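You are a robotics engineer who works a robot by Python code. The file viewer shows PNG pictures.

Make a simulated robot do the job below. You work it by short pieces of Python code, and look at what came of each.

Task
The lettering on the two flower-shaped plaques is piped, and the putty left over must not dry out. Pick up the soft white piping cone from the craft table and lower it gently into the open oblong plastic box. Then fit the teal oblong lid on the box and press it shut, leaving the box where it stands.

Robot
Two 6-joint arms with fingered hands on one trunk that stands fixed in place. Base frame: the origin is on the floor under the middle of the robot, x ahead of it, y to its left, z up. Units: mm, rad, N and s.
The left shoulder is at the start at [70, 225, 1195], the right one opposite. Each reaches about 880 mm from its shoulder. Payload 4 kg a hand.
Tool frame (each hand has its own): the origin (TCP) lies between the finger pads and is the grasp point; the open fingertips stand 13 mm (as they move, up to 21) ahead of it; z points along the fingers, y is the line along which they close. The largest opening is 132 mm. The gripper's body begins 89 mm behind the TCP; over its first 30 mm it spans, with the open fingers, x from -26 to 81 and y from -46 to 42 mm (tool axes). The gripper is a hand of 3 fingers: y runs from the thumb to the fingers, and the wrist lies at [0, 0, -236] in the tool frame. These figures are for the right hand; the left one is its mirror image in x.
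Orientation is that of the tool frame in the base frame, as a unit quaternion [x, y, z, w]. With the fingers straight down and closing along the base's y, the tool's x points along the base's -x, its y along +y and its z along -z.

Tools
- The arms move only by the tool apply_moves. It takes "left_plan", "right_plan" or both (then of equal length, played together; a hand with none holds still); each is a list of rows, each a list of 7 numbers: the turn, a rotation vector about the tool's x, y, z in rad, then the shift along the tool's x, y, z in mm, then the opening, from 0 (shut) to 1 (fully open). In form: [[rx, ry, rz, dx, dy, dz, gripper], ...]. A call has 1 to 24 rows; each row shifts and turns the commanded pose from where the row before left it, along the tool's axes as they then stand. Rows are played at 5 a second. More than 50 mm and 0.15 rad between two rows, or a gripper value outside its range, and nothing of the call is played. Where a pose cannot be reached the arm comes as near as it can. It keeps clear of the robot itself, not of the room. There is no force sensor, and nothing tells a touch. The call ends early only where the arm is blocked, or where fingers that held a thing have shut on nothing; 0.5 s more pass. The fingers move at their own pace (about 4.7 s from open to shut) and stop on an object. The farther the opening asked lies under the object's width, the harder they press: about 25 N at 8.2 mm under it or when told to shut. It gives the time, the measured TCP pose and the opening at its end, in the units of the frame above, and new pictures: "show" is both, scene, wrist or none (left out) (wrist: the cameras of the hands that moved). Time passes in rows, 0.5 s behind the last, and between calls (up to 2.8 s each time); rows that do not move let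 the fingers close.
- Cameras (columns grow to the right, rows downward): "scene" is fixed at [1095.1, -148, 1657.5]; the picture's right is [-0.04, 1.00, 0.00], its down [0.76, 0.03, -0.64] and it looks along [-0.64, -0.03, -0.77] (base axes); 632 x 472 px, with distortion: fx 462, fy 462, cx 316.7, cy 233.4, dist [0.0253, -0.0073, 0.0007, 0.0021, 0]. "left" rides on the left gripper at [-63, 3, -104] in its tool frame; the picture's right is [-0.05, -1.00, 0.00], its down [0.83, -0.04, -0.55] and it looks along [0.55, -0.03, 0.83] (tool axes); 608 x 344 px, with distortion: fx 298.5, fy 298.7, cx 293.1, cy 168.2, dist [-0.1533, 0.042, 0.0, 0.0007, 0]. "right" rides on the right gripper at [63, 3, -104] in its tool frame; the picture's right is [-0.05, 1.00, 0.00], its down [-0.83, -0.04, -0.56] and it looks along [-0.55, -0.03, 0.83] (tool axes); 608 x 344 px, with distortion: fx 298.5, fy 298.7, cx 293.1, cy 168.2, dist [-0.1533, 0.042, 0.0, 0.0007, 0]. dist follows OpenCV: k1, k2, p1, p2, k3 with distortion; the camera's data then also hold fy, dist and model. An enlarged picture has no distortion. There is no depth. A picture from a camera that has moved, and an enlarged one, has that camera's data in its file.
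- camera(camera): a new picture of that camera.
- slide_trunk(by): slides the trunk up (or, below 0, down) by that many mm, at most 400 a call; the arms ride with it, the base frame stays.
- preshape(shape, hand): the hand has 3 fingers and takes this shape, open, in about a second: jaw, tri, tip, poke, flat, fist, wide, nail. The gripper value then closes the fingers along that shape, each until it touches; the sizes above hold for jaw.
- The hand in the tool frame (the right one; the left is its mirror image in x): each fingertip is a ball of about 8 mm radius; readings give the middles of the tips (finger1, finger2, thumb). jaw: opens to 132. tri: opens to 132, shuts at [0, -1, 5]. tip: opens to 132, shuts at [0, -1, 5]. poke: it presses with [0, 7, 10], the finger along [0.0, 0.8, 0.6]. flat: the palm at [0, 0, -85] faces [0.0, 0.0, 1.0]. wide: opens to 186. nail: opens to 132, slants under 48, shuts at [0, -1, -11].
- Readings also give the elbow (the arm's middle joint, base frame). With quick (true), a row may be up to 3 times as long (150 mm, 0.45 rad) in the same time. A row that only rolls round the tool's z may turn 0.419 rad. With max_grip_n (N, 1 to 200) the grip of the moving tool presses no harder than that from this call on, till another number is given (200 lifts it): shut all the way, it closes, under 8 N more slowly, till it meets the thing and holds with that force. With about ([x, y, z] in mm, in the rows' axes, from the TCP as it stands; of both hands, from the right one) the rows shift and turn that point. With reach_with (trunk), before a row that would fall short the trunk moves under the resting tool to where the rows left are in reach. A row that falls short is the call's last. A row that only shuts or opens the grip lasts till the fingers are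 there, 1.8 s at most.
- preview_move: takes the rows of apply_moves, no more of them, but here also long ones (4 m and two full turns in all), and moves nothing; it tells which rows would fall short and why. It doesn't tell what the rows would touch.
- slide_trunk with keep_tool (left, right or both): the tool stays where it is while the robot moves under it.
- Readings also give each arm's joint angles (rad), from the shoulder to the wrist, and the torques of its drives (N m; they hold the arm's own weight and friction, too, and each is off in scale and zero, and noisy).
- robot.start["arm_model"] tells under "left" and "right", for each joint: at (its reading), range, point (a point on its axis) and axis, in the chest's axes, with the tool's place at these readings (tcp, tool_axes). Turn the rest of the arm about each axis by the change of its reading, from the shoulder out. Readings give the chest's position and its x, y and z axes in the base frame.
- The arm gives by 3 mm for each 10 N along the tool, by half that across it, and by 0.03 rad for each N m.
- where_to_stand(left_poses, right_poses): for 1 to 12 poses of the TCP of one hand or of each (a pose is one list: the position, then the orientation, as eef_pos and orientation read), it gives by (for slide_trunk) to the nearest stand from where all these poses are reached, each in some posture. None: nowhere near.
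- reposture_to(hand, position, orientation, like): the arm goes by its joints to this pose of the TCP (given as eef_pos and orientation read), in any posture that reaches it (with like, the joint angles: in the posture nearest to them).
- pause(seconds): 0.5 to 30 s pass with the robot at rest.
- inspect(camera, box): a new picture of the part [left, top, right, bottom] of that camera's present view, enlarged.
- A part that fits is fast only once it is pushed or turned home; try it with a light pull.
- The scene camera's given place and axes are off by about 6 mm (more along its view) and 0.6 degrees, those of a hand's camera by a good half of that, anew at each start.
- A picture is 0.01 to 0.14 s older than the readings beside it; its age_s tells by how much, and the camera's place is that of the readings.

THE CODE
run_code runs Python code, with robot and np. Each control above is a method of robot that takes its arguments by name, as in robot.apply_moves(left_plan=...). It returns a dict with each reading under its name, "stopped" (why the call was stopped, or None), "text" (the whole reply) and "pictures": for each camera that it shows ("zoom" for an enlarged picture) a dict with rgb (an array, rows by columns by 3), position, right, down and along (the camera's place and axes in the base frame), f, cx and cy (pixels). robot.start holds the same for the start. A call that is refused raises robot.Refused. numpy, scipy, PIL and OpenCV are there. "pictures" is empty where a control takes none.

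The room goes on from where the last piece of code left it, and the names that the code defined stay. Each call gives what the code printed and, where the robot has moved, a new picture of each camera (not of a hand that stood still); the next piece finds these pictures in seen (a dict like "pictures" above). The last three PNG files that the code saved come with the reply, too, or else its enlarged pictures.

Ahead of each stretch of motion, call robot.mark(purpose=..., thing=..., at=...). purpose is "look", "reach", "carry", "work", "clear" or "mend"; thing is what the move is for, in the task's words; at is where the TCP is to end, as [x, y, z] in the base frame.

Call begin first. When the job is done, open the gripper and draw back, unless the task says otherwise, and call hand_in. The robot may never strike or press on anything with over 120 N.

Request:
begin()

```text
The code runs in /workdir/runs/start0.
clock: 0.0
left_eef_pos: [659.7, 225.1, 1039.1]
left_orientation: [0.0, 1.0, 0.0, 0.0]
left_gripper_width: 131.9
left_shape: jaw
left_fingertips: [[-12.6, 73.6, 4.7], [12.0, 73.8, 4.9], [0.0, -74.9, 4.6]]
left_joint angles: [2.295, 0.0, 0.0, 1.134, 0.0, -1.143, 1.571]
left_joint torques: [12.55, 0.64, -1.03, -4.81, -0.13, 0.08, 0.01]
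left_elbow: [335.0, 224.9, 1387.1]
right_eef_pos: [417.4, -477.7, 947.0]
right_orientation: [-0.002, 0.999, -0.006, -0.042]
right_gripper_width: 131.8
right_shape: jaw
right_fingertips: [[11.6, 73.9, 4.3], [-11.7, 74.0, 4.7], [-0.1, -74.5, 4.4]]
right_joint angles: [3.002, 1.395, 0.0, 1.885, 1.703, 1.449, 1.881]
right_joint torques: [62.83, -11.05, 1.65, -1.08, -0.44, -0.24, 0.04]
right_elbow: [106.0, -542.0, 1246.5]
trunk travel left (down, up): [-728.0, 112.0]
chest position: [24.6, -0.3, 1194.8]
chest axes: [[0.9998, 0.0001, -0.0191], [-0.0001, 1.0, 0.0], [0.0191, 0.0, 0.9998]]
at 0 s; pictures: scene, right, left
```

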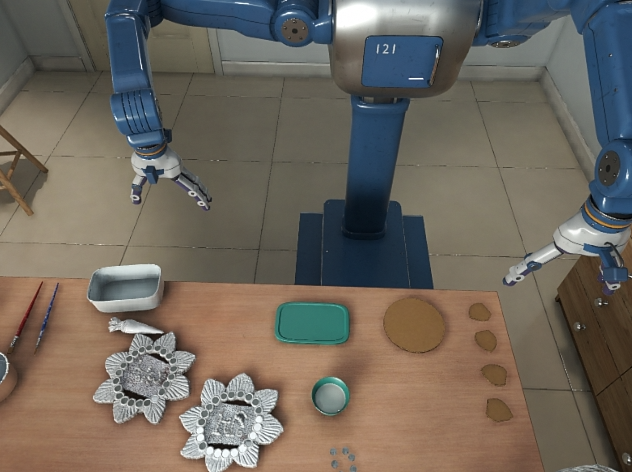

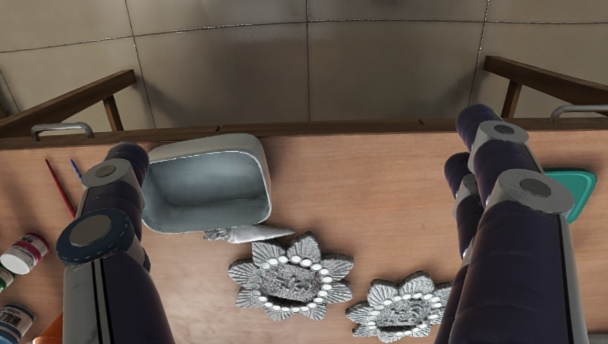

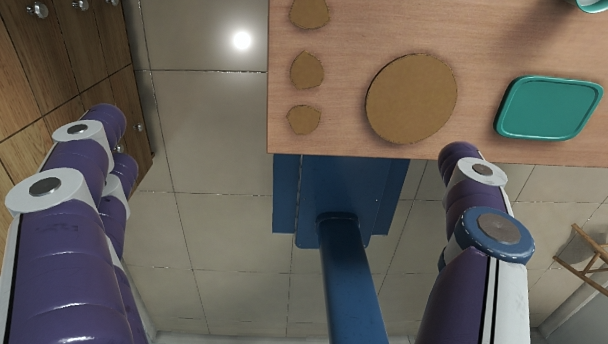

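```python
import numpy as np, cv2
from PIL import Image
print({k:(v if k not in('pictures','text') else '...') for k,v in robot.start.items()})
for k,p in robot.start['pictures'].items():
    print(k,{a:b for a,b in p.items() if a!='rgb'})
z1=robot.inspect(camera='scene',box=[70,245,200,355])
z2=robot.inspect(camera='scene',box=[255,280,375,370])
z3=robot.inspect(camera='right',box=[120,110,340,260])
for z in (z1,z2,z3): print({a:b for a,b in z['pictures']['zoom'].items() if a!='rgb'}, z['pictures']['zoom']['rgb'].shape)
```

```text
{'stopped': None, 'text': '...', 'clock': 0.0, 'left_eef_pos': [659.7, 225.1, 1039.1], 'left_orientation': [0.0, 1.0, 0.0, 0.0], 'left_gripper_width': 131.9, 'left_shape': 'jaw', 'left_fingertips': [[-12.6, 73.6, 4.7], [12.0, 73.8, 4.9], [0.0, -74.9, 4.6]], 'left_joint angles': [2.295, 0.0, 0.0, 1.134, 0.0, -1.143, 1.571], 'left_joint torques': [12.55, 0.64, -1.03, -4.81, -0.13, 0.08, 0.01], 'left_elbow': [335.0, 224.9, 1387.1], 'right_eef_pos': [417.4, -477.7, 947.0], 'right_orientation': [-0.002, 0.999, -0.006, -0.042], 'right_gripper_width': 131.8, 'right_shape': 'jaw', 'right_fingertips': [[11.6, 73.9, 4.3], [-11.7, 74.0, 4.7], [-0.1, -74.5, 4.4]], 'right_joint angles': [3.002, 1.395, 0.0, 1.885, 1.703, 1.449, 1.881], 'right_joint torques': [62.83, -11.05, 1.65, -1.08, -0.44, -0.24, 0.04], 'right_elbow': [106.0, -542.0, 1246.5], 'trunk travel left (down, up)': [-728.0, 112.0], 'chest position': [24.6, -0.3, 1194.8], 'chest axes': [[0.9998, 0.0001, -0.0191], [-0.0001, 1.0, 0.0], [0.0191, 0.0, 0.9998]], 'pictures': '...', 'arm_model': {'left': {'at': [2.29581, 0.00035, 0.0, 1.13516, -0.00052, -1.14249, 1.5708], 'range': [[-1.15192, 2.96706], [-0.40143, 2.56563], [0.0, 0.0], [0.03491, 2.51327], [-2.86234, 2.86234], [-2.00713, 2.00713], [-3.00197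, 3.00197]], 'point': [[47.1, 155.0, 1.4], [47.1, 225.0, 1.4], [118.3, 225.0, 66.9], [304.7, 225.1, 197.8], [410.1, 225.1, 186.8], [609.6, 225.1, 104.6], [611.7, 225.2, 49.6]], 'axis': [[0.0, -1.0, 0.0], [-0.6774, 0.0, 0.7356], [0.0, 0.0, 0.0], [-0.0002, 1.0, -0.0002], [-0.9246, -0.0001, 0.3811], [0.0, -1.0, -0.0003], [-0.0374, -0.0003, 0.9993]], 'slides': [False, False, False, False, False, False, False], 'tcp': [618.5, 225.2, -131.6], 'tool_axes': [[-0.9993, -0.0001, -0.0374], [-0.0001, 1.0, 0.0003], [0.0374, 0.0003, -0.9993]]}, 'right': {'at': [3.00197, 1.39522, 0.0, 1.88443, 1.70414, 1.44897, 1.88077], 'range': [[-1.15192, 2.96706], [-0.40143, 2.56563], [0.0, 0.0], [0.03491, 2.51327], [-2.86234, 2.86234], [-2.00713, 2.00713], [-3.00197, 3.00197]], 'point': [[47.1, -155.0, 1.3], [47.1, -225.0, 1.3], [49.1, -320.3, 18.1], [83.7, -542.6, 53.7], [188.7, -539.8, 40.4], [391.2, -474.3, 4.2], [388.7, -474.9, -50.7]], 'axis': [[0.0, -1.0, 0.0], [0.9927, 0.0, -0.1203], [0.0, 0.0, 0.0], [0.1184, 0.1746, 0.9775], [0.9378, 0.3038, -0.1679], [-0.3077, 0.9515, 0.0033], [-0.0456, -0.0113, -0.9989]], 'slides': [False, False, False, False, False, False, False], 'tcp': [380.4, -476.9, -231.9], 'tool_axes': [[-0.999, -0.0027, 0.0456], [-0.0032, 0.9999, -0.0112], [-0.0456, -0.0113, -0.9989]]}}}
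scene {'position': array([1095.1, -148. , 1657.5]), 'right': array([-0.0419,  0.9991,  0.    ]), 'down': array([ 0.7643,  0.032 , -0.6441]), 'along': array([-0.6435, -0.027 , -0.765 ]), 'f': 462.0, 'cx': 316.7, 'cy': 233.4, 'fy': 462.0, 'dist': array([ 0.0253, -0.0073,  0.0007,  0.0021,  0.    ]), 'model': 'radial', 'age_s': 0.094}
right {'position': array([ 363.1, -472. , 1056. ]), 'right': array([ 0.049 ,  0.9987, -0.0152]), 'down': array([ 0.8746, -0.0355,  0.4835]), 'along': array([ 0.4824, -0.037 , -0.8752]), 'f': 298.5, 'cx': 293.1, 'cy': 168.2, 'fy': 298.7, 'dist': array([-0.1533,  0.042 ,  0.    ,  0.0007,  0.    ]), 'model': 'radial', 'age_s': 0.084}
left {'position': array([ 721.1,  228.1, 1141. ]), 'right': array([ 5.300e-02, -9.986e-01, -1.000e-04]), 'down': array([-0.8298, -0.0441,  0.5563]), 'along': array([-0.5556, -0.0294, -0.831 ]), 'f': 298.5, 'cx': 293.1, 'cy': 168.2, 'fy': 298.7, 'dist': array([-0.1533,  0.042 ,  0.    ,  0.0007,  0.    ]), 'model': 'radial', 'age_s': 0.087}
{'position': array([1095.1, -148. , 1657.5]), 'right': array([-0.0419,  0.9991,  0.    ]), 'down': array([ 0.7643,  0.032 , -0.6441]), 'along': array([-0.6435, -0.027 , -0.765 ]), 'f': 1987.8, 'cx': 1095.7, 'cy': -49.4, 'age_s': 0.094} (472, 632, 3)
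{'position': array([1095.1, -148. , 1657.5]), 'right': array([-0.0419,  0.9991,  0.    ]), 'down': array([ 0.7643,  0.032 , -0.6441]), 'along': array([-0.6435, -0.027 , -0.765 ]), 'f': 2431.2, 'cx': 325.0, 'cy': -244.8, 'age_s': 0.094} (472, 632, 3)
{'position': array([ 363.1, -472. , 1056. ]), 'right': array([ 0.049 ,  0.9987, -0.0152]), 'down': array([ 0.8746, -0.0355,  0.4835]), 'along': array([ 0.4824, -0.037 , -0.8752]), 'f': 644.7, 'cx': 452.8, 'cy': 133.3, 'age_s': 0.084} (346, 608, 3)
at 0 s; pictures: 002_zoom.png, 003_zoom.png, 004_zoom.png
```

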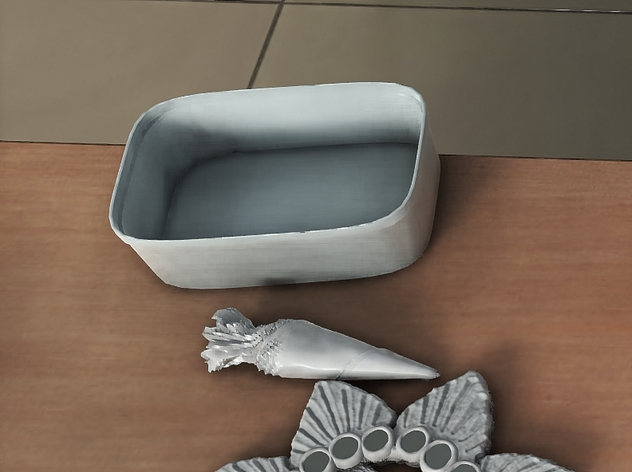

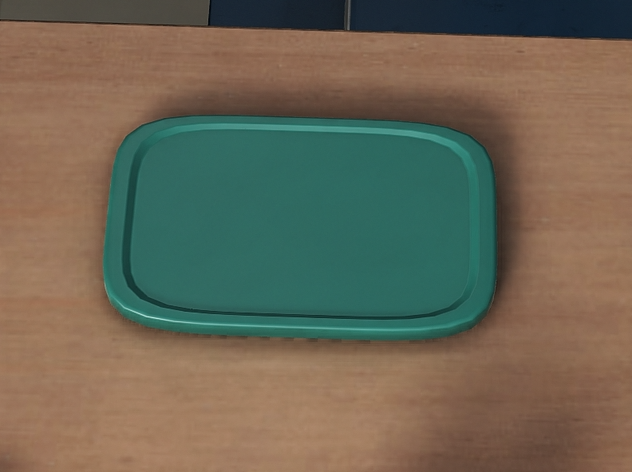

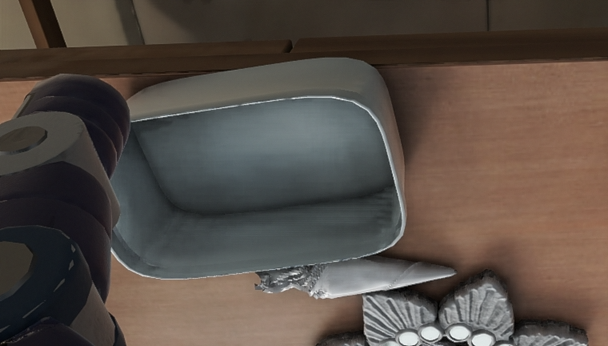

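```python
from scipy.spatial.transform import Rotation as Rot
def ray(p,uv):
    u,v=uv
    if 'dist' in p and p['dist'] is not None:
        K=np.array([[p['f'],0,p['cx']],[0,p.get('fy',p['f']),p['cy']],[0,0,1]])
        x,y=cv2.undistortPoints(np.array([[[u,v]]],float),K,np.array(p['dist'],float)).ravel()
    else:
        x=(u-p['cx'])/p['f'];y=(v-p['cy'])/p['f']
    d=np.array(p['along'])+x*np.array(p['right'])+y*np.array(p['down'])
    return np.array(p['position'],float),d/np.linalg.norm(d)
def tri(*obs):
    A=np.zeros((3,3));b=np.zeros(3);rs=[]
    for p,uv in obs:
        o,d=ray(p,uv);M=np.eye(3)-np.outer(d,d);A+=M;b+=M@o;rs.append((o,M))
    X=np.linalg.solve(A,b)
    return X.round(1),[round(np.linalg.norm(M@(X-o)),1) for o,M in rs]
def onz(p,uv,z):
    o,d=ray(p,uv);return (o+d*(z-o[2])/d[2]).round(1)
def proj(p,X):
    X=np.atleast_2d(X)-np.array(p['position']);Rm=np.array([p['right'],p['down'],p['along']]);c=X@Rm.T
    K=np.array([[p['f'],0,p['cx']],[0,p.get('fy',p['f']),p['cy']],[0,0,1]])
    return cv2.projectPoints(c.reshape(-1,1,3),np.zeros(3),np.zeros(3),K,np.array(p.get('dist',np.zeros(5)),float))[0].reshape(-1,2)
Z1,Z2,Z3=[z['pictures']['zoom'] for z in (z1,z2,z3)]
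print('cone tip',tri((Z1,(439,375)),(Z3,(457,272))))
print('plaque tip',tri((Z1,(473,371)),(Z3,(488,273))),tri((Z1,(318,381)),(Z3,(364,295))))
z4=robot.inspect(camera='left',box=[470,50,608,165]);Z4=z4['pictures']['zoom']
z5=robot.inspect(camera='left',box=[255,0,470,175]);Z5=z5['pictures']['zoom']
z6=robot.inspect(camera='scene',box=[370,280,530,400]);Z6=z6['pictures']['zoom']
```

```text
cone tip (array([ 627.8, -492.4,  754.6]), [np.float64(5.8), np.float64(5.8)])
plaque tip (array([ 626.4, -474.1,  758.2]), [np.float64(6.3), np.float64(6.3)]) (array([ 638. , -549.3,  761.4]), [np.float64(5.4), np.float64(5.4)])
at 0 s; pictures: 005_zoom.png, 006_zoom.png, 007_zoom.png
```

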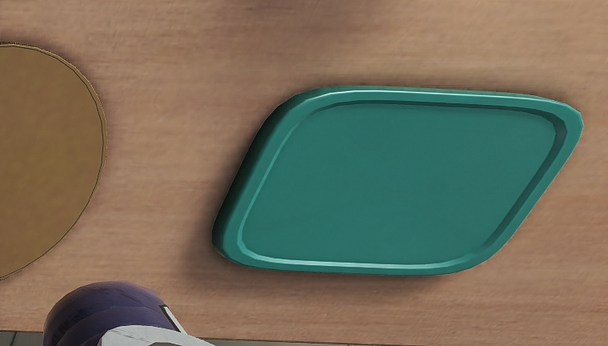

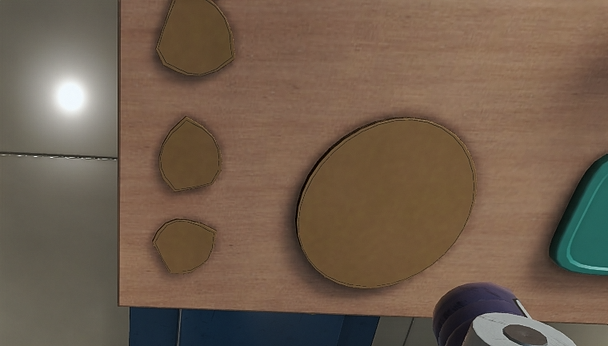

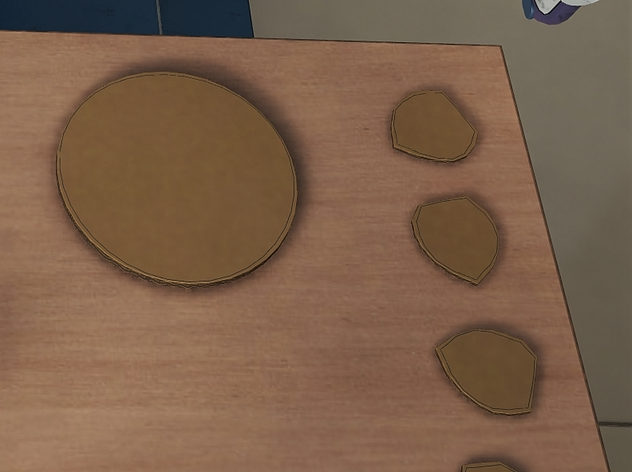

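```python
print('table corner',tri((Z6,(501,45)),(Z5,(119,305))))
print('petal tip',tri((Z6,(478,283)),(Z5,(186,117))))
print('petal c',tri((Z6,(393,147)),(Z5,(214,232))))
for z in (745,750,755):
    print(z)
    print(' corner',onz(Z6,(501,45),z),onz(Z5,(119,305),z))
    print(' edge', onz(Z1,(0,141),z),onz(Z1,(630,160),z),onz(Z3,(0,83),z),onz(Z3,(607,62),z))
    print(' lid',[onz(Z2,uv,z+10) for uv in [(300,117),(300,328),(107,220),(497,230)]])
z7=robot.inspect(camera='scene',box=[120,135,230,220]);Z7=z7['pictures']['zoom']
z8=robot.inspect(camera='scene',box=[495,200,632,302]);Z8=z8['pictures']['zoom']
def pose(r,h): return np.array(r[h+'_eef_pos'],float),Rot.from_quat(r[h+'_orientation'])
for h,Z in(('right',Z7),('left',Z8)):
    P,R=pose(robot.start,h);T=P+R.apply(robot.start[h+'_fingertips'])
    uv=proj(Z,T);print(h,T,uv)
    im=Z['rgb'].copy()
    for u,v in uv: cv2.circle(im,(int(round(u)),int(round(v))),3,(255,255,0),-1)
    Image.fromarray(im).save(h+'_tips.png')
```

```text
table corner (array([467.2, 257. , 718.1]), [np.float64(0.4), np.float64(0.4)])
petal tip (array([635. , 207.2, 732.7]), [np.float64(2.0), np.float64(2.0)])
petal c (array([544.8, 177.6, 723.1]), [np.float64(0.2), np.float64(0.2)])
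745
 corner [485.7 245.4 745. ] [483.  255.2 745. ]
 edge [ 491.1 -782.3  745. ] [ 489.  -430.3  745. ] [ 494.  -725.6  745. ] [ 495.7 -403.4  745. ]
 lid [array([ 540.2, -182.1,  755. ]), array([ 639.3, -177.3,  755. ]), array([ 593.5, -260.3,  755. ]), array([591.4, -97.4, 755. ])]
750
 corner [489.1 243.2 750. ] [486.  254.8 750. ]
 edge [ 494.4 -778.8  750. ] [ 492.3 -428.8  750. ] [ 491.9 -721.5  750. ] [ 493.5 -404.5  750. ]
 lid [array([ 543.2, -181.9,  760. ]), array([ 641.8, -177.1,  760. ]), array([ 596.3, -259.6,  760. ]), array([594.2, -97.7, 760. ])]
755
 corner [492.4 241.1 755. ] [489.  254.5 755. ]
 edge [ 497.7 -775.3  755. ] [ 495.7 -427.2  755. ] [ 489.8 -717.4  755. ] [ 491.4 -405.6  755. ]
 lid [array([ 546.3, -181.7,  765. ]), array([ 644.4, -176.9,  765. ]), array([ 599.1, -259. ,  765. ]), array([596.9, -98. , 765. ])]
right [[ 405.14760478 -403.89870925  942.81570856]
 [ 428.33118648 -403.72220113  940.45978316]
 [ 417.46576492 -552.2471864   943.4882092 ]] [[519.18767489 353.11400236]
 [509.32759525 400.75974042]
 [131.74956827 363.20527768]]
left [[ 672.3  298.7 1034.4]
 [ 647.7  298.9 1034.2]
 [ 659.7  150.2 1034.5]] [[534.89268179 425.13642505]
 [509.63072313 366.0160772 ]
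 [ 88.06897079 379.25803498]]
at 0 s; pictures: right_tips.png, left_tips.png
```

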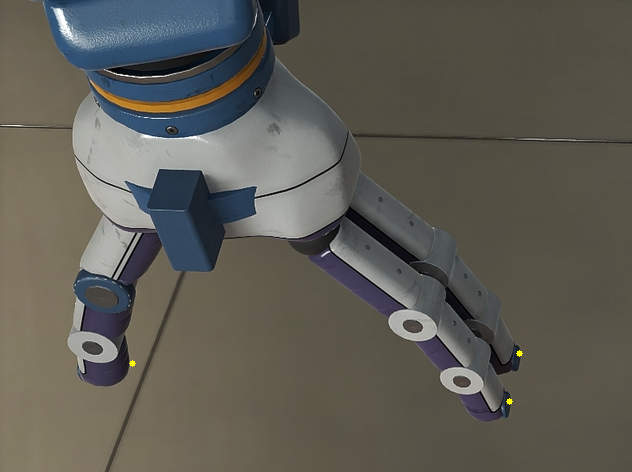

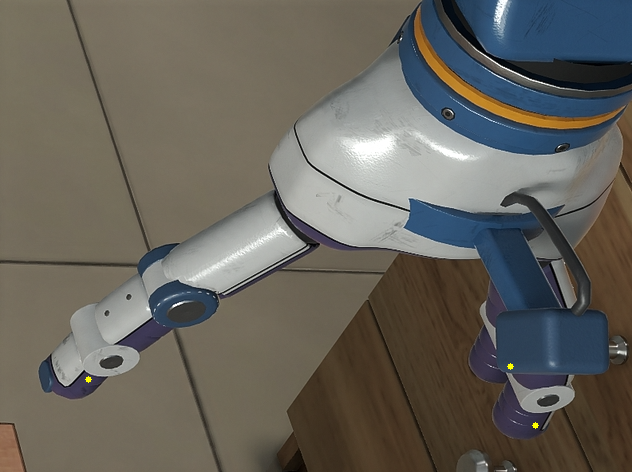

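```python
z9=robot.inspect(camera='scene',box=[95,295,185,362]);Z9=z9['pictures']['zoom']
z10=robot.inspect(camera='right',box=[190,200,330,280]);Z10=z10['pictures']['zoom']
z11=robot.inspect(camera='scene',box=[80,252,172,321]);Z11=z11['pictures']['zoom']
```

```text
at 0 s; pictures: 010_zoom.png, 011_zoom.png, 012_zoom.png
```

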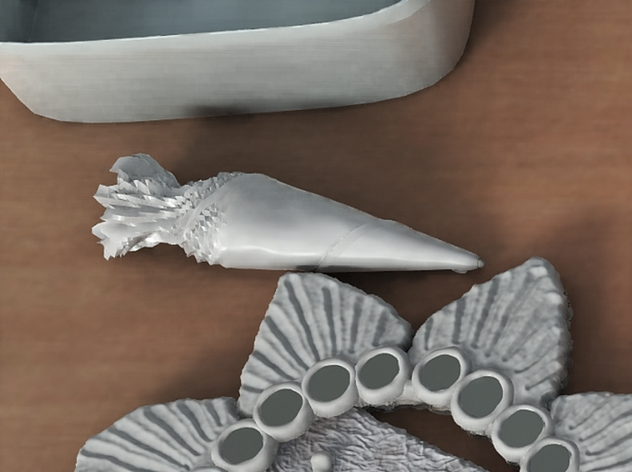

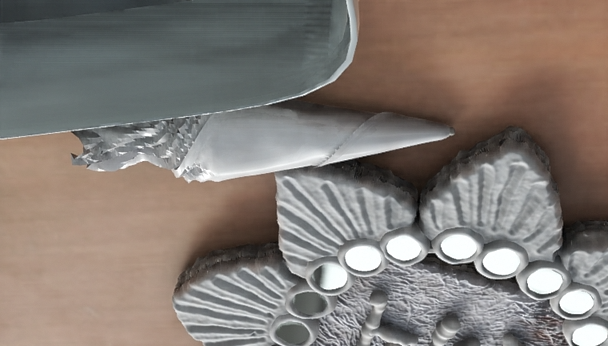

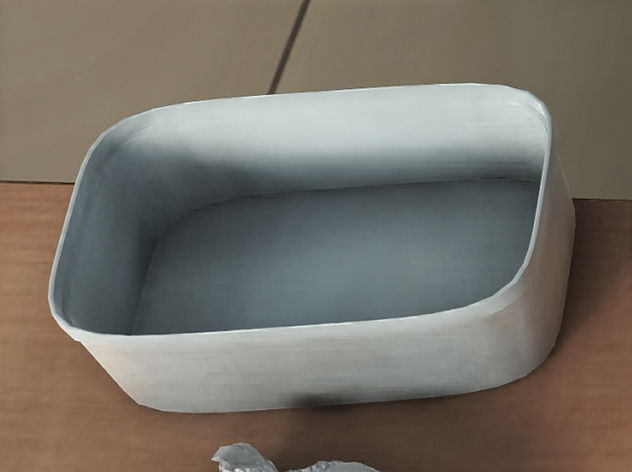

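```python
from scipy.optimize import least_squares
def corr(p,c):
    Rm=np.array([p['right'],p['down'],p['along']]).T
    U,_,Vt=np.linalg.svd(Rm);Rm=U@Vt
    q=dict(p);q['position']=np.array(p['position'])+Rm@c[3:6]
    R2=Rm@Rot.from_rotvec(c[:3]).as_matrix()
    q['right'],q['down'],q['along']=R2.T
    return q
pts={}
def add(n,*obs): pts.setdefault(n,[]).extend(obs)
add('tip',('scene',Z9,(483,264)),('right',Z10,(454,131)))
for i,(a,b) in enumerate(zip([(380,369),(329,383),(280,408),(440,372),(482,395),(523,425)],[(404,245),(362,256),(328,276),(458,245),(501,260),(544,280)])):
    add('m%d'%i,('scene',Z9,a),('right',Z10,b))
add('ptip',('scene',Z9,(281,274)),('right',Z10,(277,174)))
add('corner',('scene',Z6,(501,45)),('left',Z5,(119,305)))
add('pet1',('scene',Z6,(478,283)),('left',Z5,(186,117)))
add('pet2',('scene',Z6,(393,147)),('left',Z5,(214,232)))
add('pet3',('scene',Z6,(437,348)),('left',Z5,(234,58)))
known=[]
P,R=pose(robot.start,'right');T=P+R.apply(robot.start['right_fingertips'])
known+=[('scene',Z7,uv,X) for uv,X in zip([(496,356),(485,404),(104,367)],T)]
P,R=pose(robot.start,'left');T=P+R.apply(robot.start['left_fingertips'])
known+=[('scene',Z8,uv,X) for uv,X in zip([(518,416),(492,361),(70,377)],T)]
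cams=['scene','right','left']
sig={'scene':[.006]*3+[4,4,6],'right':[.0035]*3+[2,2,3],'left':[.0035]*3+[2,2,3]}
def ba(extra=None):
    names=list(pts)
    x0=np.concatenate([np.zeros(18)]+[tri(*[(p,uv) for _,p,uv in pts[n]])[0] for n in names])
    def res(x):
        C={c:x[6*i:6*i+6] for i,c in enumerate(cams)};r=[C[c]/sig[c] for c in cams]
        XX={n:x[18+3*j:21+3*j] for j,n in enumerate(names)}
        for n in names:
            for c,p,uv in pts[n]: r.append((proj(corr(p,C[c]),XX[n])[0]-uv)/max(1.5,p['f']*(0.0015 if c!='scene' else 0.0005)))
        for c,p,uv,X in known: r.append((proj(corr(p,C[c]),X)[0]-uv)/4)
        if extra: r.append(np.array(extra(XX)))
        return np.concatenate(r)
    s=least_squares(res,x0,x_scale='jac')
    C={c:s.x[6*i:6*i+6] for i,c in enumerate(cams)}
    print('cost',s.cost,len(s.fun)-len(x0))
    for c in cams: print(c,C[c].round(4))
    XX={n:s.x[18+3*j:21+3*j].round(1) for j,n in enumerate(names)}
    return C,XX
C,XX=ba(lambda X:[(X['pet1'][2]-X['corner'][2]-3),(X['pet2'][2]-X['corner'][2]-3),(X['pet3'][2]-X['corner'][2]-3),(X['tip'][2]-X['corner'][2]-4)/3])
for n in XX: print(n,XX[n])
```

```text
cost 6.823816461937121 28
scene [0.003  0.0071 0.0029 1.3973 2.4921 2.805 ]
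right [ 5.0000e-04 -1.6000e-03 -4.0000e-04 -1.4709e+00 -4.1080e-01 -7.0240e-01]
left [ 1.7000e-03  2.4000e-03  9.0000e-04  2.1079e+00 -1.2096e+00 -2.7900e-02]
tip [ 624.8 -489.3  753.8]
m0 [ 665.  -507.6  763.2]
m1 [ 669.8 -521.8  762.9]
m2 [ 678.4 -533.8  763.2]
m3 [ 665.4 -489.7  763.4]
m4 [ 672.3 -475.5  763.6]
m5 [ 681.5 -461.1  764.1]
ptip [ 634.3 -546.7  761.3]
corner [487.6 252.4 747.7]
pet1 [642.4 206.4 750.8]
pet2 [559.6 176.7 750.2]
pet3 [680.2 177.5 750.8]
at 0 s; pictures: none, as the robot has not moved
```

```python
def rect(p,z,xr,yr,s=4):
    xs=np.arange(xr[0],xr[1],1/s);ys=np.arange(yr[0],yr[1],1/s)
    X,Y=np.meshgrid(xs,ys,indexing='ij')
    uv=proj(p,np.c_[X.ravel(),Y.ravel(),np.full(X.size,z)]).reshape(X.shape+(2,)).astype(np.float32)
    im=cv2.remap(p['rgb'],uv[...,0],uv[...,1],cv2.INTER_CUBIC)
    return im
def grid(im,xr,yr,s=4,step=20):
    im=im.copy();o=im.copy()
    for x in range(int(np.ceil(xr[0]/step)*step),int(xr[1]),step):
        v=int((x-xr[0])*s);cv2.line(o,(0,v),(im.shape[1],v),(255,255,0),1)
    for y in range(int(np.ceil(yr[0]/step)*step),int(yr[1]),step):
        u=int((y-yr[0])*s);cv2.line(o,(u,0),(u,im.shape[0]),(255,255,0),1)
    im=cv2.addWeighted(im,.75,o,.25,0)
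    for x in range(int(np.ceil(xr[0]/step)*step),int(xr[1]),step):
        cv2.putText(im,str(x),(2,int((x-xr[0])*s)-2),0,.4,(255,255,0),1)
    for y in range(int(np.ceil(yr[0]/step)*step),int(yr[1]),step):
        cv2.putText(im,str(y),(int((y-yr[0])*s)+2,12),0,.4,(255,255,0),1)
    return im
S11=corr(Z11,C['scene']);R3=corr(Z3,C['right'])
rimS=[(200,99),(300,92),(400,86),(470,83),(510,86),(535,96),(549,115),(552,145),(546,195),(536,250),(522,280),(498,302),(460,313),(400,320),(300,329),(200,336),(140,339),(100,337),(68,328),(51,308),(48,288),(59,240),(75,190),(92,148),(115,123),(150,108)]
rimR=[(140,120),(200,110),(260,101),(320,96),(352,100),(374,113),(386,135),(396,170),(405,205),(406,228),(396,246),(375,256),(320,264),(260,272),(200,277),(160,279),(135,273),(117,259)]
def sd_rr(Q,cx,cy,th,a,b,r):
    d=Q[:,:2]-[cx,cy];c,s=np.cos(th),np.sin(th)
    u=np.abs(d@[c,s])-(a-r);v=np.abs(d@[-s,c])-(b-r)
    return np.hypot(np.maximum(u,0),np.maximum(v,0))+np.minimum(np.maximum(u,v),0)-r
def onzf(p,uvs,z):
    o=[]
    for uv in uvs:
        a,d=ray(p,uv);o.append(a+d*(z-a[2])/d[2])
    return np.array(o)
def f(x): return np.concatenate([sd_rr(onzf(S11,rimS,x[6]),*x[:6]),sd_rr(onzf(R3,rimR,x[6]),*x[:6])])
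s=least_squares(f,[545,-560,0,48,78,20,805]);print(s.x.round(3),s.fun.round(1));boxfit=s.x
xr=(480,700);yr=(-670,-450)
a=grid(rect(corr(Z1,C['scene']),s.x[6],xr,yr,3),xr,yr,3);b=grid(rect(R3,s.x[6],xr,yr,3),xr,yr,3)
Image.fromarray(np.hstack([a,b])).save('a.png')
xr=(560,700);yr=(-640,-460)
a=grid(rect(corr(Z9,C['scene']),760,xr,yr,4),xr,yr,4);b=grid(rect(corr(Z10,C['right']),760,xr,yr,4),xr,yr,4)
Image.fromarray(np.hstack([a,b])).save('b.png')
xr=(520,670);yr=(-270,-70)
a=grid(rect(corr(Z2,C['scene']),762,xr,yr,4),xr,yr,4);b=grid(rect(corr(Z4,C['left']),762,xr,yr,4),xr,yr,4)
Image.fromarray(np.hstack([a,b])).save('c.png')
```

```text
[ 5.31784e+02 -5.87478e+02  1.11000e-01  4.63310e+01  7.62450e+01
  2.65420e+01  8.02934e+02] [ 0.   0.5  0.6  0.2 -0.6 -0.3 -0.8 -0.8  0.1  0.   0.7  0.9 -1.2 -0.7
  0.3  0.6  0.4 -0.7  0.   0.1 -0.1  0.2 -0.3 -0.3  0.5 -0.8 -0.2  0.6
  0.8 -0.8 -0.3  0.4 -0.5  0.1  0.4  0.4  0.8 -0.3  0.   0.7 -0.6 -0.9
  0.6  0.2]
at 0 s; pictures: a.png, b.png, c.png
```

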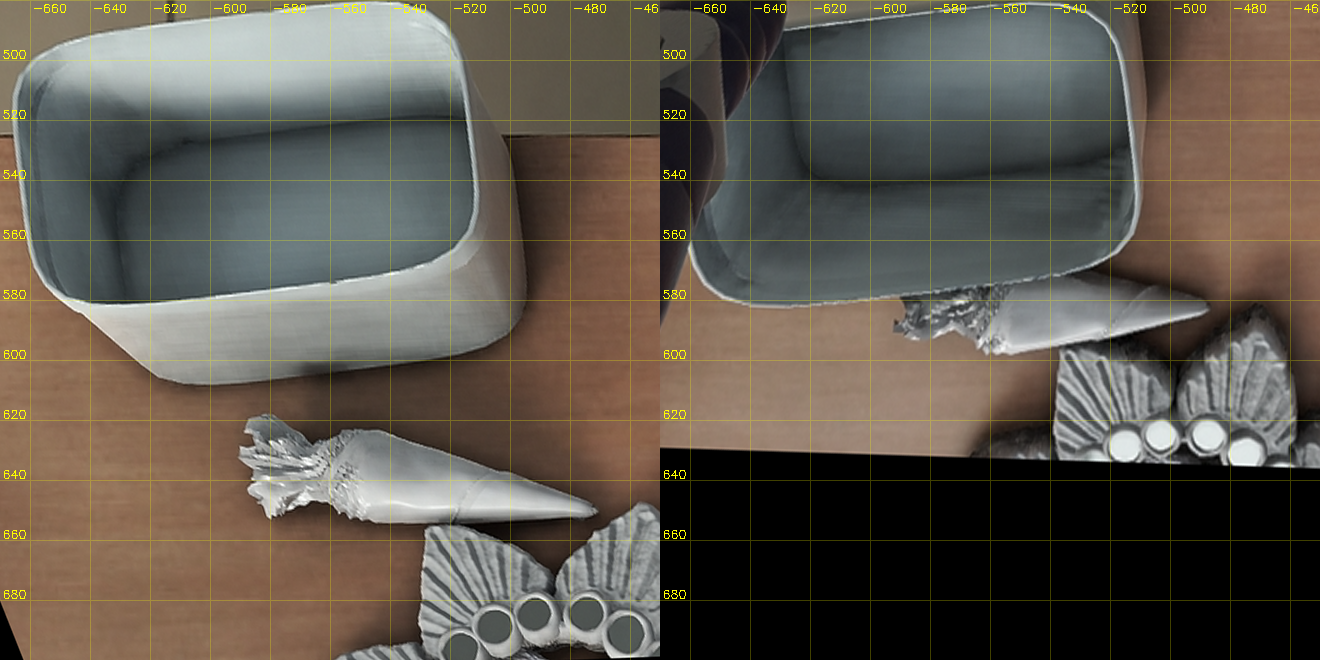

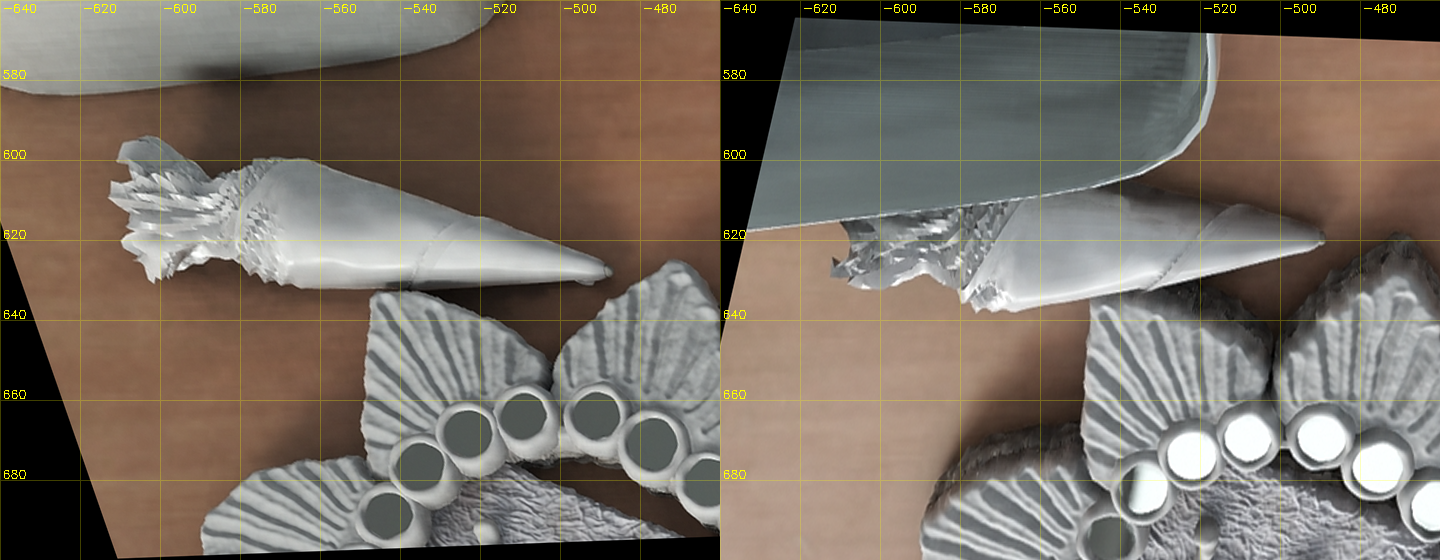

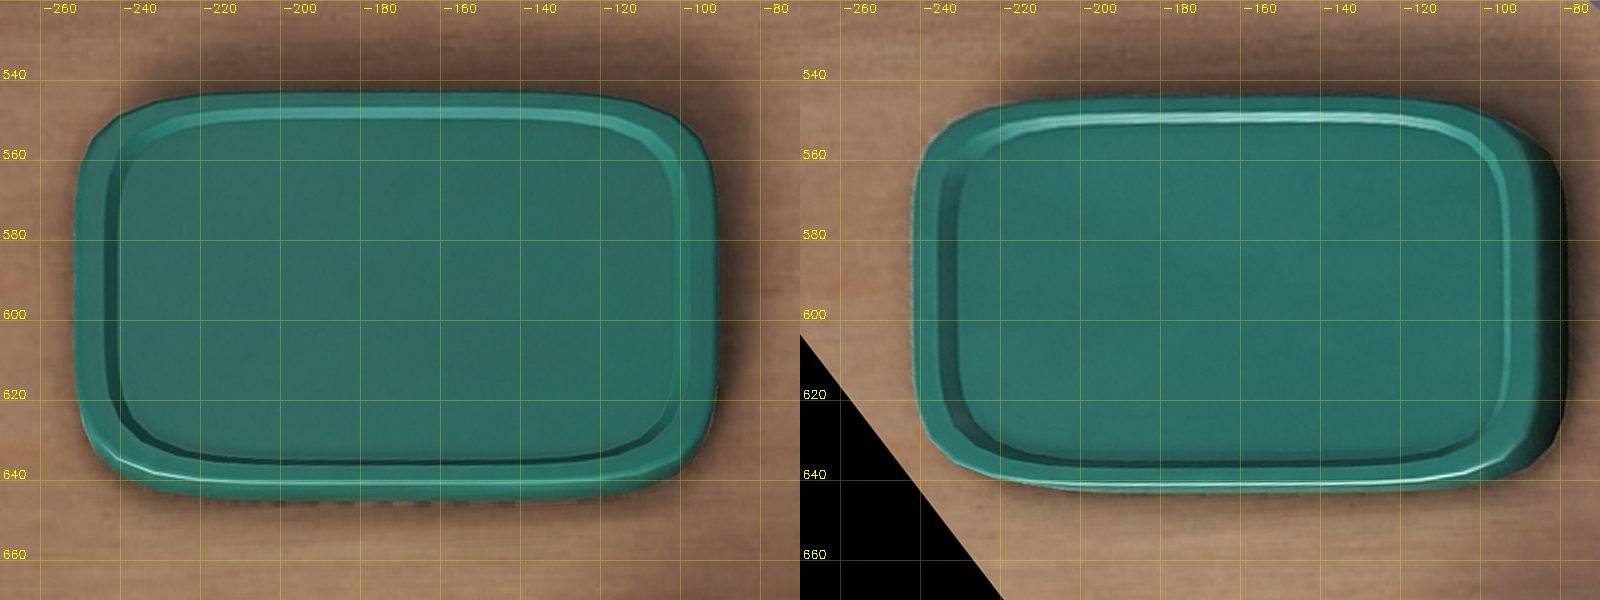

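```python
P,R=pose(robot.start,'right')
W0=corr(robot.start['pictures']['right'],C['right']);S7=corr(Z7,C['scene'])
for n,a,b in [('th mid',(90,230),(103,295)),('th dist',(103,172),(93,346)),('f mid',(533,187),(413,325)),('f dist',(504,130),(461,381))]:
    def f(x): return np.r_[proj(W0,P+R.apply(x))[0]-a,(proj(S7,P+R.apply(x*[-1,1,1]))[0]-b)]
    s=least_squares(f,[15,0,-30.]);print(n,s.x.round(1),s.fun.round(1))
def ori(yaw,away=0,side=0):
    # closing axis along base x turned by yaw, thumb on far side; away: wrist leans to +x, side: wrist leans to +y
    R0=Rot.from_matrix(np.array([[0,-1,0],[-1,0,0],[0,0,-1]]).T)
    return Rot.from_euler('z',yaw,degrees=True)*Rot.from_euler('y',away,degrees=True)*Rot.from_euler('x',-side,degrees=True)*R0
AM=robot.start['arm_model']['right']
def fk(q,chest,axes):
    T=np.eye(4);pp=[]
    for i in range(7):
        ax=np.array(AM['axis'][i]);pt=np.array(AM['point'][i]);pp.append((T@np.r_[pt,1])[:3])
        if np.linalg.norm(ax)<.5: continue
        Rm=Rot.from_rotvec(ax/np.linalg.norm(ax)*(q[i]-AM['at'][i])).as_matrix()
        A=np.eye(4);A[:3,:3]=Rm;A[:3,3]=pt-Rm@pt;T=T@A
    Cm=np.array(axes).T
    return chest+Cm@(T@np.r_[AM['tcp'],1])[:3],Rot.from_matrix(Cm@T[:3,:3]@np.array(AM['tool_axes']).T),np.array(pp)@Cm.T+chest
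def ik(Pt,Rt,dz=0,q0=None):
    ch=np.array(robot.start['chest position'])+[0,0,dz]
    q0=np.array(q0 if q0 is not None else robot.start['right_joint angles'],float)
    def f(q):
        p,r,_=fk(q,ch,robot.start['chest axes']);return np.r_[p-Pt,200*(r*Rt.inv()).as_rotvec(),.01*(q-q0)]
    s=least_squares(f,q0);return s.x.round(2),round(np.linalg.norm(s.fun[:6]),1),fk(s.x,ch,robot.start['chest axes'])[2][3].round()
for dz in (0,-100,-150,-200,-250):
    print(dz)
    for n,Pt,Rt in [('cone0',[617,-565,764],ori(-3,0,15)),('cone5',[617,-565,764],ori(-3,5,22)),('cone10',[617,-565,764],ori(-3,8,30)),('box',[532,-587,812],ori(6.4)),('boxup',[532,-587,860],ori(6.4)),('lid',[590,-171,762],ori(0))]:
        print('  ',n,*ik(np.array(Pt),Rt,dz))
for a,b in [(0,0),(0,15),(5,22),(8,30)]:
    print(a,b,robot.where_to_stand(right_poses=[[617,-565,764]+list(ori(-3,a,b).as_quat())])['text'])
```

```text
th mid [ 11.8 -54.8 -51.7] [-0.  -0.1  0.  -0.1]
th dist [ 11.2 -68.  -21.6] [ 0.2 -0.5 -0.2 -0.6]
f mid [ 20.4  59.9 -51.4] [-0.1 -1.1  0.1 -1.6]
f dist [ 20.2  71.4 -20. ] [-0.5 -1.8  0.5 -2. ]
0
   cone0 [ 1.32  0.45  0.    0.19  2.99  1.05 -0.31] 3.4 [ 346. -365. 1093.]
   cone5 [ 1.31  0.4   0.    0.19  2.82  1.08 -0.21] 10.1 [ 351. -350. 1089.]
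   cone10 [ 1.29  0.35 -0.    0.19  2.65  1.09 -0.1 ] 12.9 [ 355. -335. 1082.]
   box [ 3.84  2.42 -0.    0.89  0.54  1.71 -0.55] 0.0 [ 250. -439. 1030.]
   boxup [ 1.99  0.76 -0.    0.97  2.79  0.94 -0.61] 0.0 [ 298. -447. 1262.]
   lid [ 3.74  3.26  0.    1.23 -0.1   1.83  0.04] 0.0 [ 276. -187.  947.]
-100
   cone0 [ 1.76  0.49 -0.    0.68  2.75  0.99 -0.23] 0.0 [ 357. -378. 1120.]
   cone5 [ 1.67  0.43  0.    0.54  2.66  1.1  -0.17] 0.0 [ 367. -359. 1094.]
   cone10 [ 1.62  0.37  0.    0.51  2.52  1.14 -0.08] 0.0 [ 373. -342. 1081.]
   box [ 2.14  0.78 -0.    1.02  2.68  1.02 -0.56] 0.0 [ 281. -453. 1192.]
   boxup [ 2.25  0.79  0.    1.04  2.62  1.11 -0.53] 0.0 [ 267. -454. 1215.]
   lid [ 2.08 -0.13 -0.    1.39  0.1  -0.69  3.18] 0.0 [ 366. -182. 1225.]
-150
   cone0 [ 1.89  0.51  0.    0.75  2.68  1.04 -0.22] 0.0 [ 349. -381. 1106.]
   cone5 [ 1.81  0.44  0.    0.65  2.59  1.13 -0.16] 0.0 [ 362. -362. 1087.]
   cone10 [ 1.78  0.38  0.    0.64  2.46  1.16 -0.07] 0.0 [ 371. -346. 1077.]
   box [ 2.25  0.79  0.    1.04  2.62  1.11 -0.52] 0.0 [ 267. -454. 1166.]
   boxup [ 2.35  0.78  0.    1.02  2.59  1.21 -0.51] 0.0 [ 257. -452. 1184.]
   lid [ 2.19 -0.14 -0.    1.43  0.11 -0.76  3.17] 0.0 [ 349. -181. 1207.]
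-200
   cone0 [ 2.    0.51  0.    0.78  2.64  1.11 -0.22] 0.0 [ 340. -383. 1085.]
   cone5 [ 1.92  0.44 -0.    0.69  2.56  1.2  -0.17] 0.0 [ 355. -364. 1068.]
   cone10 [ 1.89  0.39  0.    0.7   2.43  1.22 -0.09] 0.0 [ 364. -348. 1061.]
   box [ 2.35  0.78 -0.    1.02  2.59  1.22 -0.51] 0.0 [ 256. -452. 1135.]
   boxup [ 2.41  0.76 -0.    0.97  2.59  1.32 -0.52] 0.0 [ 251. -447. 1150.]
   lid [ 2.29 -0.14 -0.    1.44  0.12 -0.86  3.17] 0.0 [ 331. -181. 1184.]
-250
   cone0 [ 2.08  0.51  0.    0.76  2.63  1.2  -0.24] 0.0 [ 333. -382. 1056.]
   cone5 [ 2.01  0.44 -0.    0.68  2.54  1.28 -0.2 ] 0.0 [ 349. -363. 1041.]
   cone10 [ 1.98  0.39 -0.    0.7   2.42  1.29 -0.13] 0.0 [ 357. -348. 1037.]
   box [ 2.41  0.76  0.    0.97  2.59  1.33 -0.52] 0.0 [ 251. -447. 1100.]
   boxup [ 2.44  0.72  0.    0.88  2.61  1.44 -0.55] 0.0 [ 250. -438. 1112.]
   lid [ 2.38 -0.14  0.    1.42  0.12 -0.96  3.17] 0.0 [ 313. -181. 1156.]
0 0 by: None
0 15 by: None
5 22 by: None
8 30 by: None
at 0 s; pictures: scene
```

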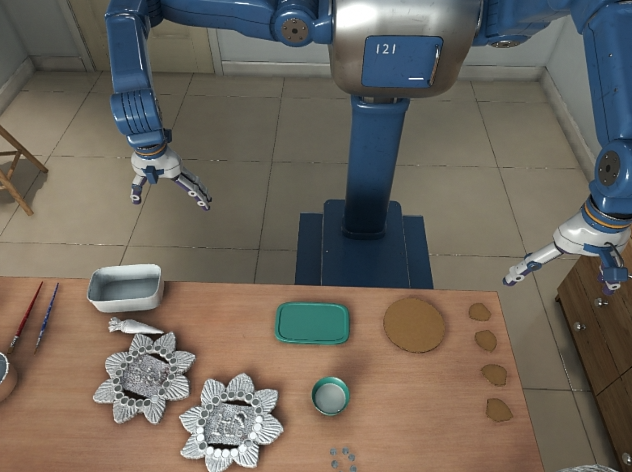

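```python
def wts(*poses):
    return robot.where_to_stand(right_poses=[[float(v) for v in list(p)+list(r.as_quat())] for p,r in poses])['text']
print('cur',wts((P,R)))
print('lid',wts(([590,-171,762],ori(0))))
print('box',wts(([532,-587,812],ori(6.4))))
print('box180',wts(([532,-587,812],ori(186.4))))
for yaw in (-3,177):
  for a,b in [(0,0),(0,15),(0,30),(0,45),(-10,0),(-10,20),(-20,20),(5,40)]:
    print(yaw,a,b,wts(([617,-565,764],ori(yaw,a if yaw<90 else -a,b if yaw<90 else -b))))
def row(P0,R0,P1,R1,g):
    return [float(v) for v in list((R0.inv()*R1).as_rotvec())+list(R0.inv().apply(np.array(P1)-P0))+[g]]
print(ori(-3,0,15).apply([0,0,-236]),ori(-3,10,0).apply([0,0,-236]))
for Pt,Rt in [([617,-565,764],ori(-3,0,15)),([532,-587,812],ori(6.4)),([590,-171,762],ori(0))]:
    print(robot.preview_move(right_plan=[row(P,R,Pt,Rt,1)])['text'])
```

```text
cur by: 0.0
lid by: 100.0
box by: -100.0
box180 by: -100.0
-3 0 0 by: None
-3 0 15 by: None
-3 0 30 by: -200.0
-3 0 45 by: -200.0
-3 -10 0 by: -200.0
-3 -10 20 by: -200.0
-3 -20 20 by: -200.0
-3 5 40 by: -200.0
177 0 0 by: None
177 0 15 by: None
177 0 30 by: -200.0
177 0 45 by: -200.0
177 -10 0 by: -200.0
177 -10 20 by: -200.0
177 -20 20 by: -200.0
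177 5 40 by: -200.0
[  3.19674796  60.99758485 227.958495  ] [ 40.92480693  -2.14477825 232.41462971]
right hand would fall short: row 1 (row 1: joint 4 at its end (1 is at the shoulder); short by 17.0 mm and 0.087 rad; the last pose is in reach with the trunk moved by -50.0 mm; with reach_with the robot looks for a place from which the rows are in reach)
right fingertips at the last pose, as now bent (base frame): [[542.0, -574.0, 765.0], [544.0, -550.0, 759.0], [692.0, -570.0, 765.0]]
right hand would fall short: row 1 (row 1: joint 4 at its end (1 is at the shoulder); short by 7.0 mm and 0.052 rad; another posture of the arm reaches the last pose; with reach_with the robot looks for a place from which the rows are in reach)
right fingertips at the last pose, as now bent (base frame): [[459.0, -607.0, 809.0], [456.0, -583.0, 809.0], [606.0, -578.0, 812.0]]
right hand would fall short: row 1 (row 1: joint 4 at its end (1 is at the shoulder); short by 158.0 mm and 0.628 rad; the last pose is in reach with the trunk moved by 100.0 mm; with reach_with the robot looks for a place from which the rows are in reach)
right fingertips at the last pose, as now bent (base frame): [[517.0, -182.0, 760.0], [517.0, -158.0, 760.0], [666.0, -171.0, 763.0]]
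at 0 s; pictures: scene
```

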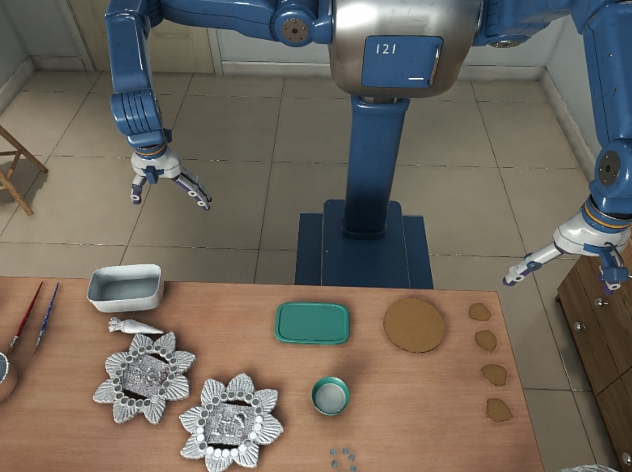

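```python
def prev(poses,P0,R0,g=1):
    rows=[]
    for p,r in poses:
        rows.append(row(P0,R0,p,r,g));P0,R0=np.array(p,float),r
    return robot.preview_move(right_plan=rows)['text'].split('\n')[0]
for dz in (120,160,200):
    for a,b in [(0,10),(5,10),(8,12),(10,15),(12,20)]:
        Rt=ori(-3,a,b)
        print(dz,a,b,prev([([617,-560,850+dz],Rt),([619,-566,772+dz],Rt)],P,R)[:260])
```

```text
120 0 10 every row is in reach
120 5 10 right hand would fall short: row 2 (row 2: joint 4 at its end (1 is at the shoulder); short by 29.0 mm and 0.0 rad; the last pose is in reach with the trunk moved by -50.0 mm; with reach_with the robot looks for a place from which the rows are in reach)
120 8 12 right hand would fall short: row 2 (row 2: joint 4 at its end (1 is at the shoulder); short by 59.0 mm and 0.0 rad; no clear posture reaches the last pose from here; it does with the tool turned by [-0.192, -0.175, 0.052] rad about the base axes; with reach_wi
120 10 15 right hand would fall short: row 1, 2 (row 1: the arm is stretched; short by 4.0 mm and 0.017 rad; no clear posture reaches the last pose from here; it does with the tool turned by [0.0, -0.506, 0.14] rad about the base axes; with reach_with the robot looks fo
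120 12 20 right hand would fall short: row 2 (row 2: the arm is stretched; short by 64.0 mm and 0.0 rad; no clear posture reaches the last pose from here; it does with the tool turned by [0.0, -0.489, 0.175] rad about the base axes; with reach_with the robot looks for a
160 0 10 every row is in reach
160 5 10 every row is in reach
160 8 12 right hand would fall short: row 2 (row 2: joint 4 at its end (1 is at the shoulder); short by 49.0 mm and 0.0 rad; no clear posture reaches the last pose from here; it does with the tool turned by [0.0, -0.262, 0.052] rad about the base axes; with reach_with 
160 10 15 right hand would fall short: row 1, 2 (row 1: the arm is stretched; short by 5.0 mm and 0.035 rad; no clear posture reaches the last pose from here; it does with the tool turned by [0.0, -0.262, 0.07] rad about the base axes; with reach_with the robot looks fo
160 12 20 right hand would fall short: row 2 (row 2: the arm is stretched; short by 59.0 mm and 0.0 rad; no clear posture reaches the last pose from here; it does with the tool turned by [0.0, -0.244, 0.087] rad about the base axes; with reach_with the robot looks for a
200 0 10 every row is in reach
200 5 10 every row is in reach
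200 8 12 right hand would fall short: row 1, 2 (row 1: the arm is stretched; short by 7.0 mm and 0.035 rad; no clear posture reaches the last pose from here; it does with the tool turned by [0.0, -0.262, 0.052] rad about the base axes; with reach_with the robot looks f
200 10 15 right hand would fall short: row 1, 2 (row 1: the arm is stretched; short by 10.0 mm and 0.052 rad; no clear posture reaches the last pose from here; it does with the tool turned by [0.0, -0.262, 0.07] rad about the base axes; with reach_with the robot looks f
200 12 20 right hand would fall short: row 1, 2 (row 1: the arm is stretched; short by 8.0 mm and 0.035 rad; no clear posture reaches the last pose from here; it does with the tool turned by [0.0, -0.244, 0.087] rad about the base axes; with reach_with the robot looks f
at 0 s; pictures: scene
```

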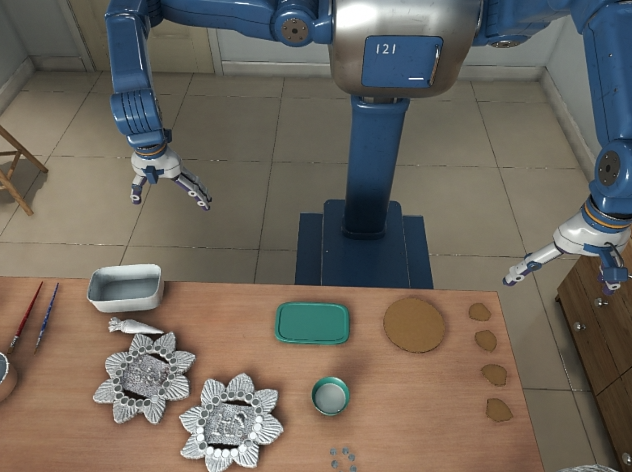

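```python
from scipy.spatial.transform import Slerp
print(robot.preview_move(right_plan=[[0,0,0,0,0,0,1]],left_plan=[[0,0,0,0,0,0,1]])['text'])
print(P+R.apply(robot.start['right_fingertips']))
def ease(t): return 0.5*t+0.5*(3*t*t-2*t**3)
def path(P0,R0,P1,R1,n,g,via=None):
    P0=np.array(P0,float);P1=np.array(P1,float);sl=Slerp([0,1],Rot.concatenate([R0,R1]));rows=[];p,r=P0,R0
    for i in range(1,n+1):
        t=min(1,ease(i/n))
        cp=[P0]+[np.array(v,float) for v in (via or [])]+[P1]
        while len(cp)>1: cp=[a*(1-t)+b*t for a,b in zip(cp,cp[1:])]
        q=sl(t);rows.append(row(p,r,cp[0],q,g));p,r=cp[0],q
    return rows
Rc=ori(-1,7,22)
rows=path(P,R,[618,-555,1000],Rc,16,42/132)
print(np.linalg.norm(np.array(rows)[:,:3],axis=1).max())
print(robot.preview_move(right_plan=rows+[row(np.array([618,-555,1000.]),Rc,[619,-564,930],Rc,.3)])['text'])
```

```text
every row is in reach
left fingertips at the last pose, as now bent (base frame): [[670.0, 299.0, 1034.0], [646.0, 299.0, 1034.0], [658.0, 150.0, 1035.0]]
right fingertips at the last pose, as now bent (base frame): [[402.0, -403.0, 943.0], [426.0, -403.0, 942.0], [415.0, -552.0, 945.0]]
[[ 405.14760478 -403.89870925  942.81570856]
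 [ 428.33118648 -403.72220113  940.45978316]
 [ 417.46576492 -552.2471864   943.4882092 ]]
0.12401106300107138
every row is in reach
right fingertips at the last pose, as now bent (base frame): [[543.0, -576.0, 942.0], [542.0, -553.0, 933.0], [691.0, -567.0, 922.0]]
at 0 s; pictures: scene
```

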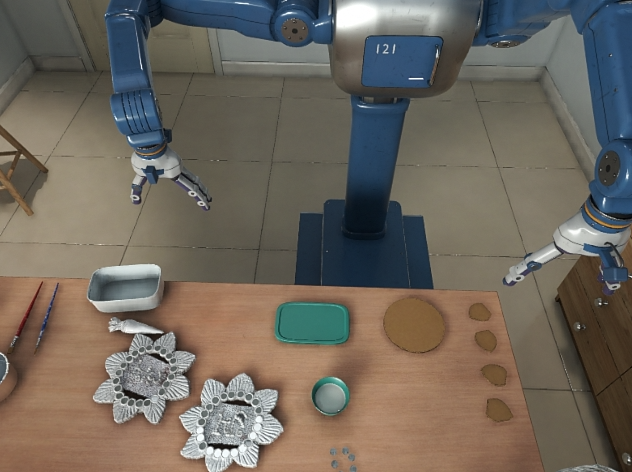

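```python
def show(r,h='right'):
    print('stopped',r['stopped'],'t',r.get('clock'))
    for k in ('eef_pos','orientation','gripper_width','fingertips','joint angles','joint torques'): print(' ',k,r[h+'_'+k])
    print('  chest',r['chest position'])
robot.mark(purpose='reach',thing='piping cone',at=[618,-555,1000])
r1=robot.apply_moves(right_plan=rows,show='both');show(r1)
p,q=pose(r1,'right');print((q*Rc.inv()).as_rotvec())
W1=r1['pictures']['right']
```

```text
stopped None t 4.2
  eef_pos [615.6, -555.2, 1003.4]
  orientation [0.694, -0.692, 0.091, 0.175]
  gripper_width 42.9
  fingertips [[11.5, 29.2, 4.9], [-11.9, 28.2, 4.3], [0.2, -29.6, 4.3]]
  joint angles [2.135, 0.466, 0.0, 0.899, 2.464, 1.211, -0.152]
  joint torques [18.83, -1.17, 1.35, -4.41, -0.78, 0.03, -0.22]
  chest [24.1, -0.4, 1194.8]
[ 0.00347032 -0.00494411 -0.0026956 ]
at 4 s; pictures: scene, right
```

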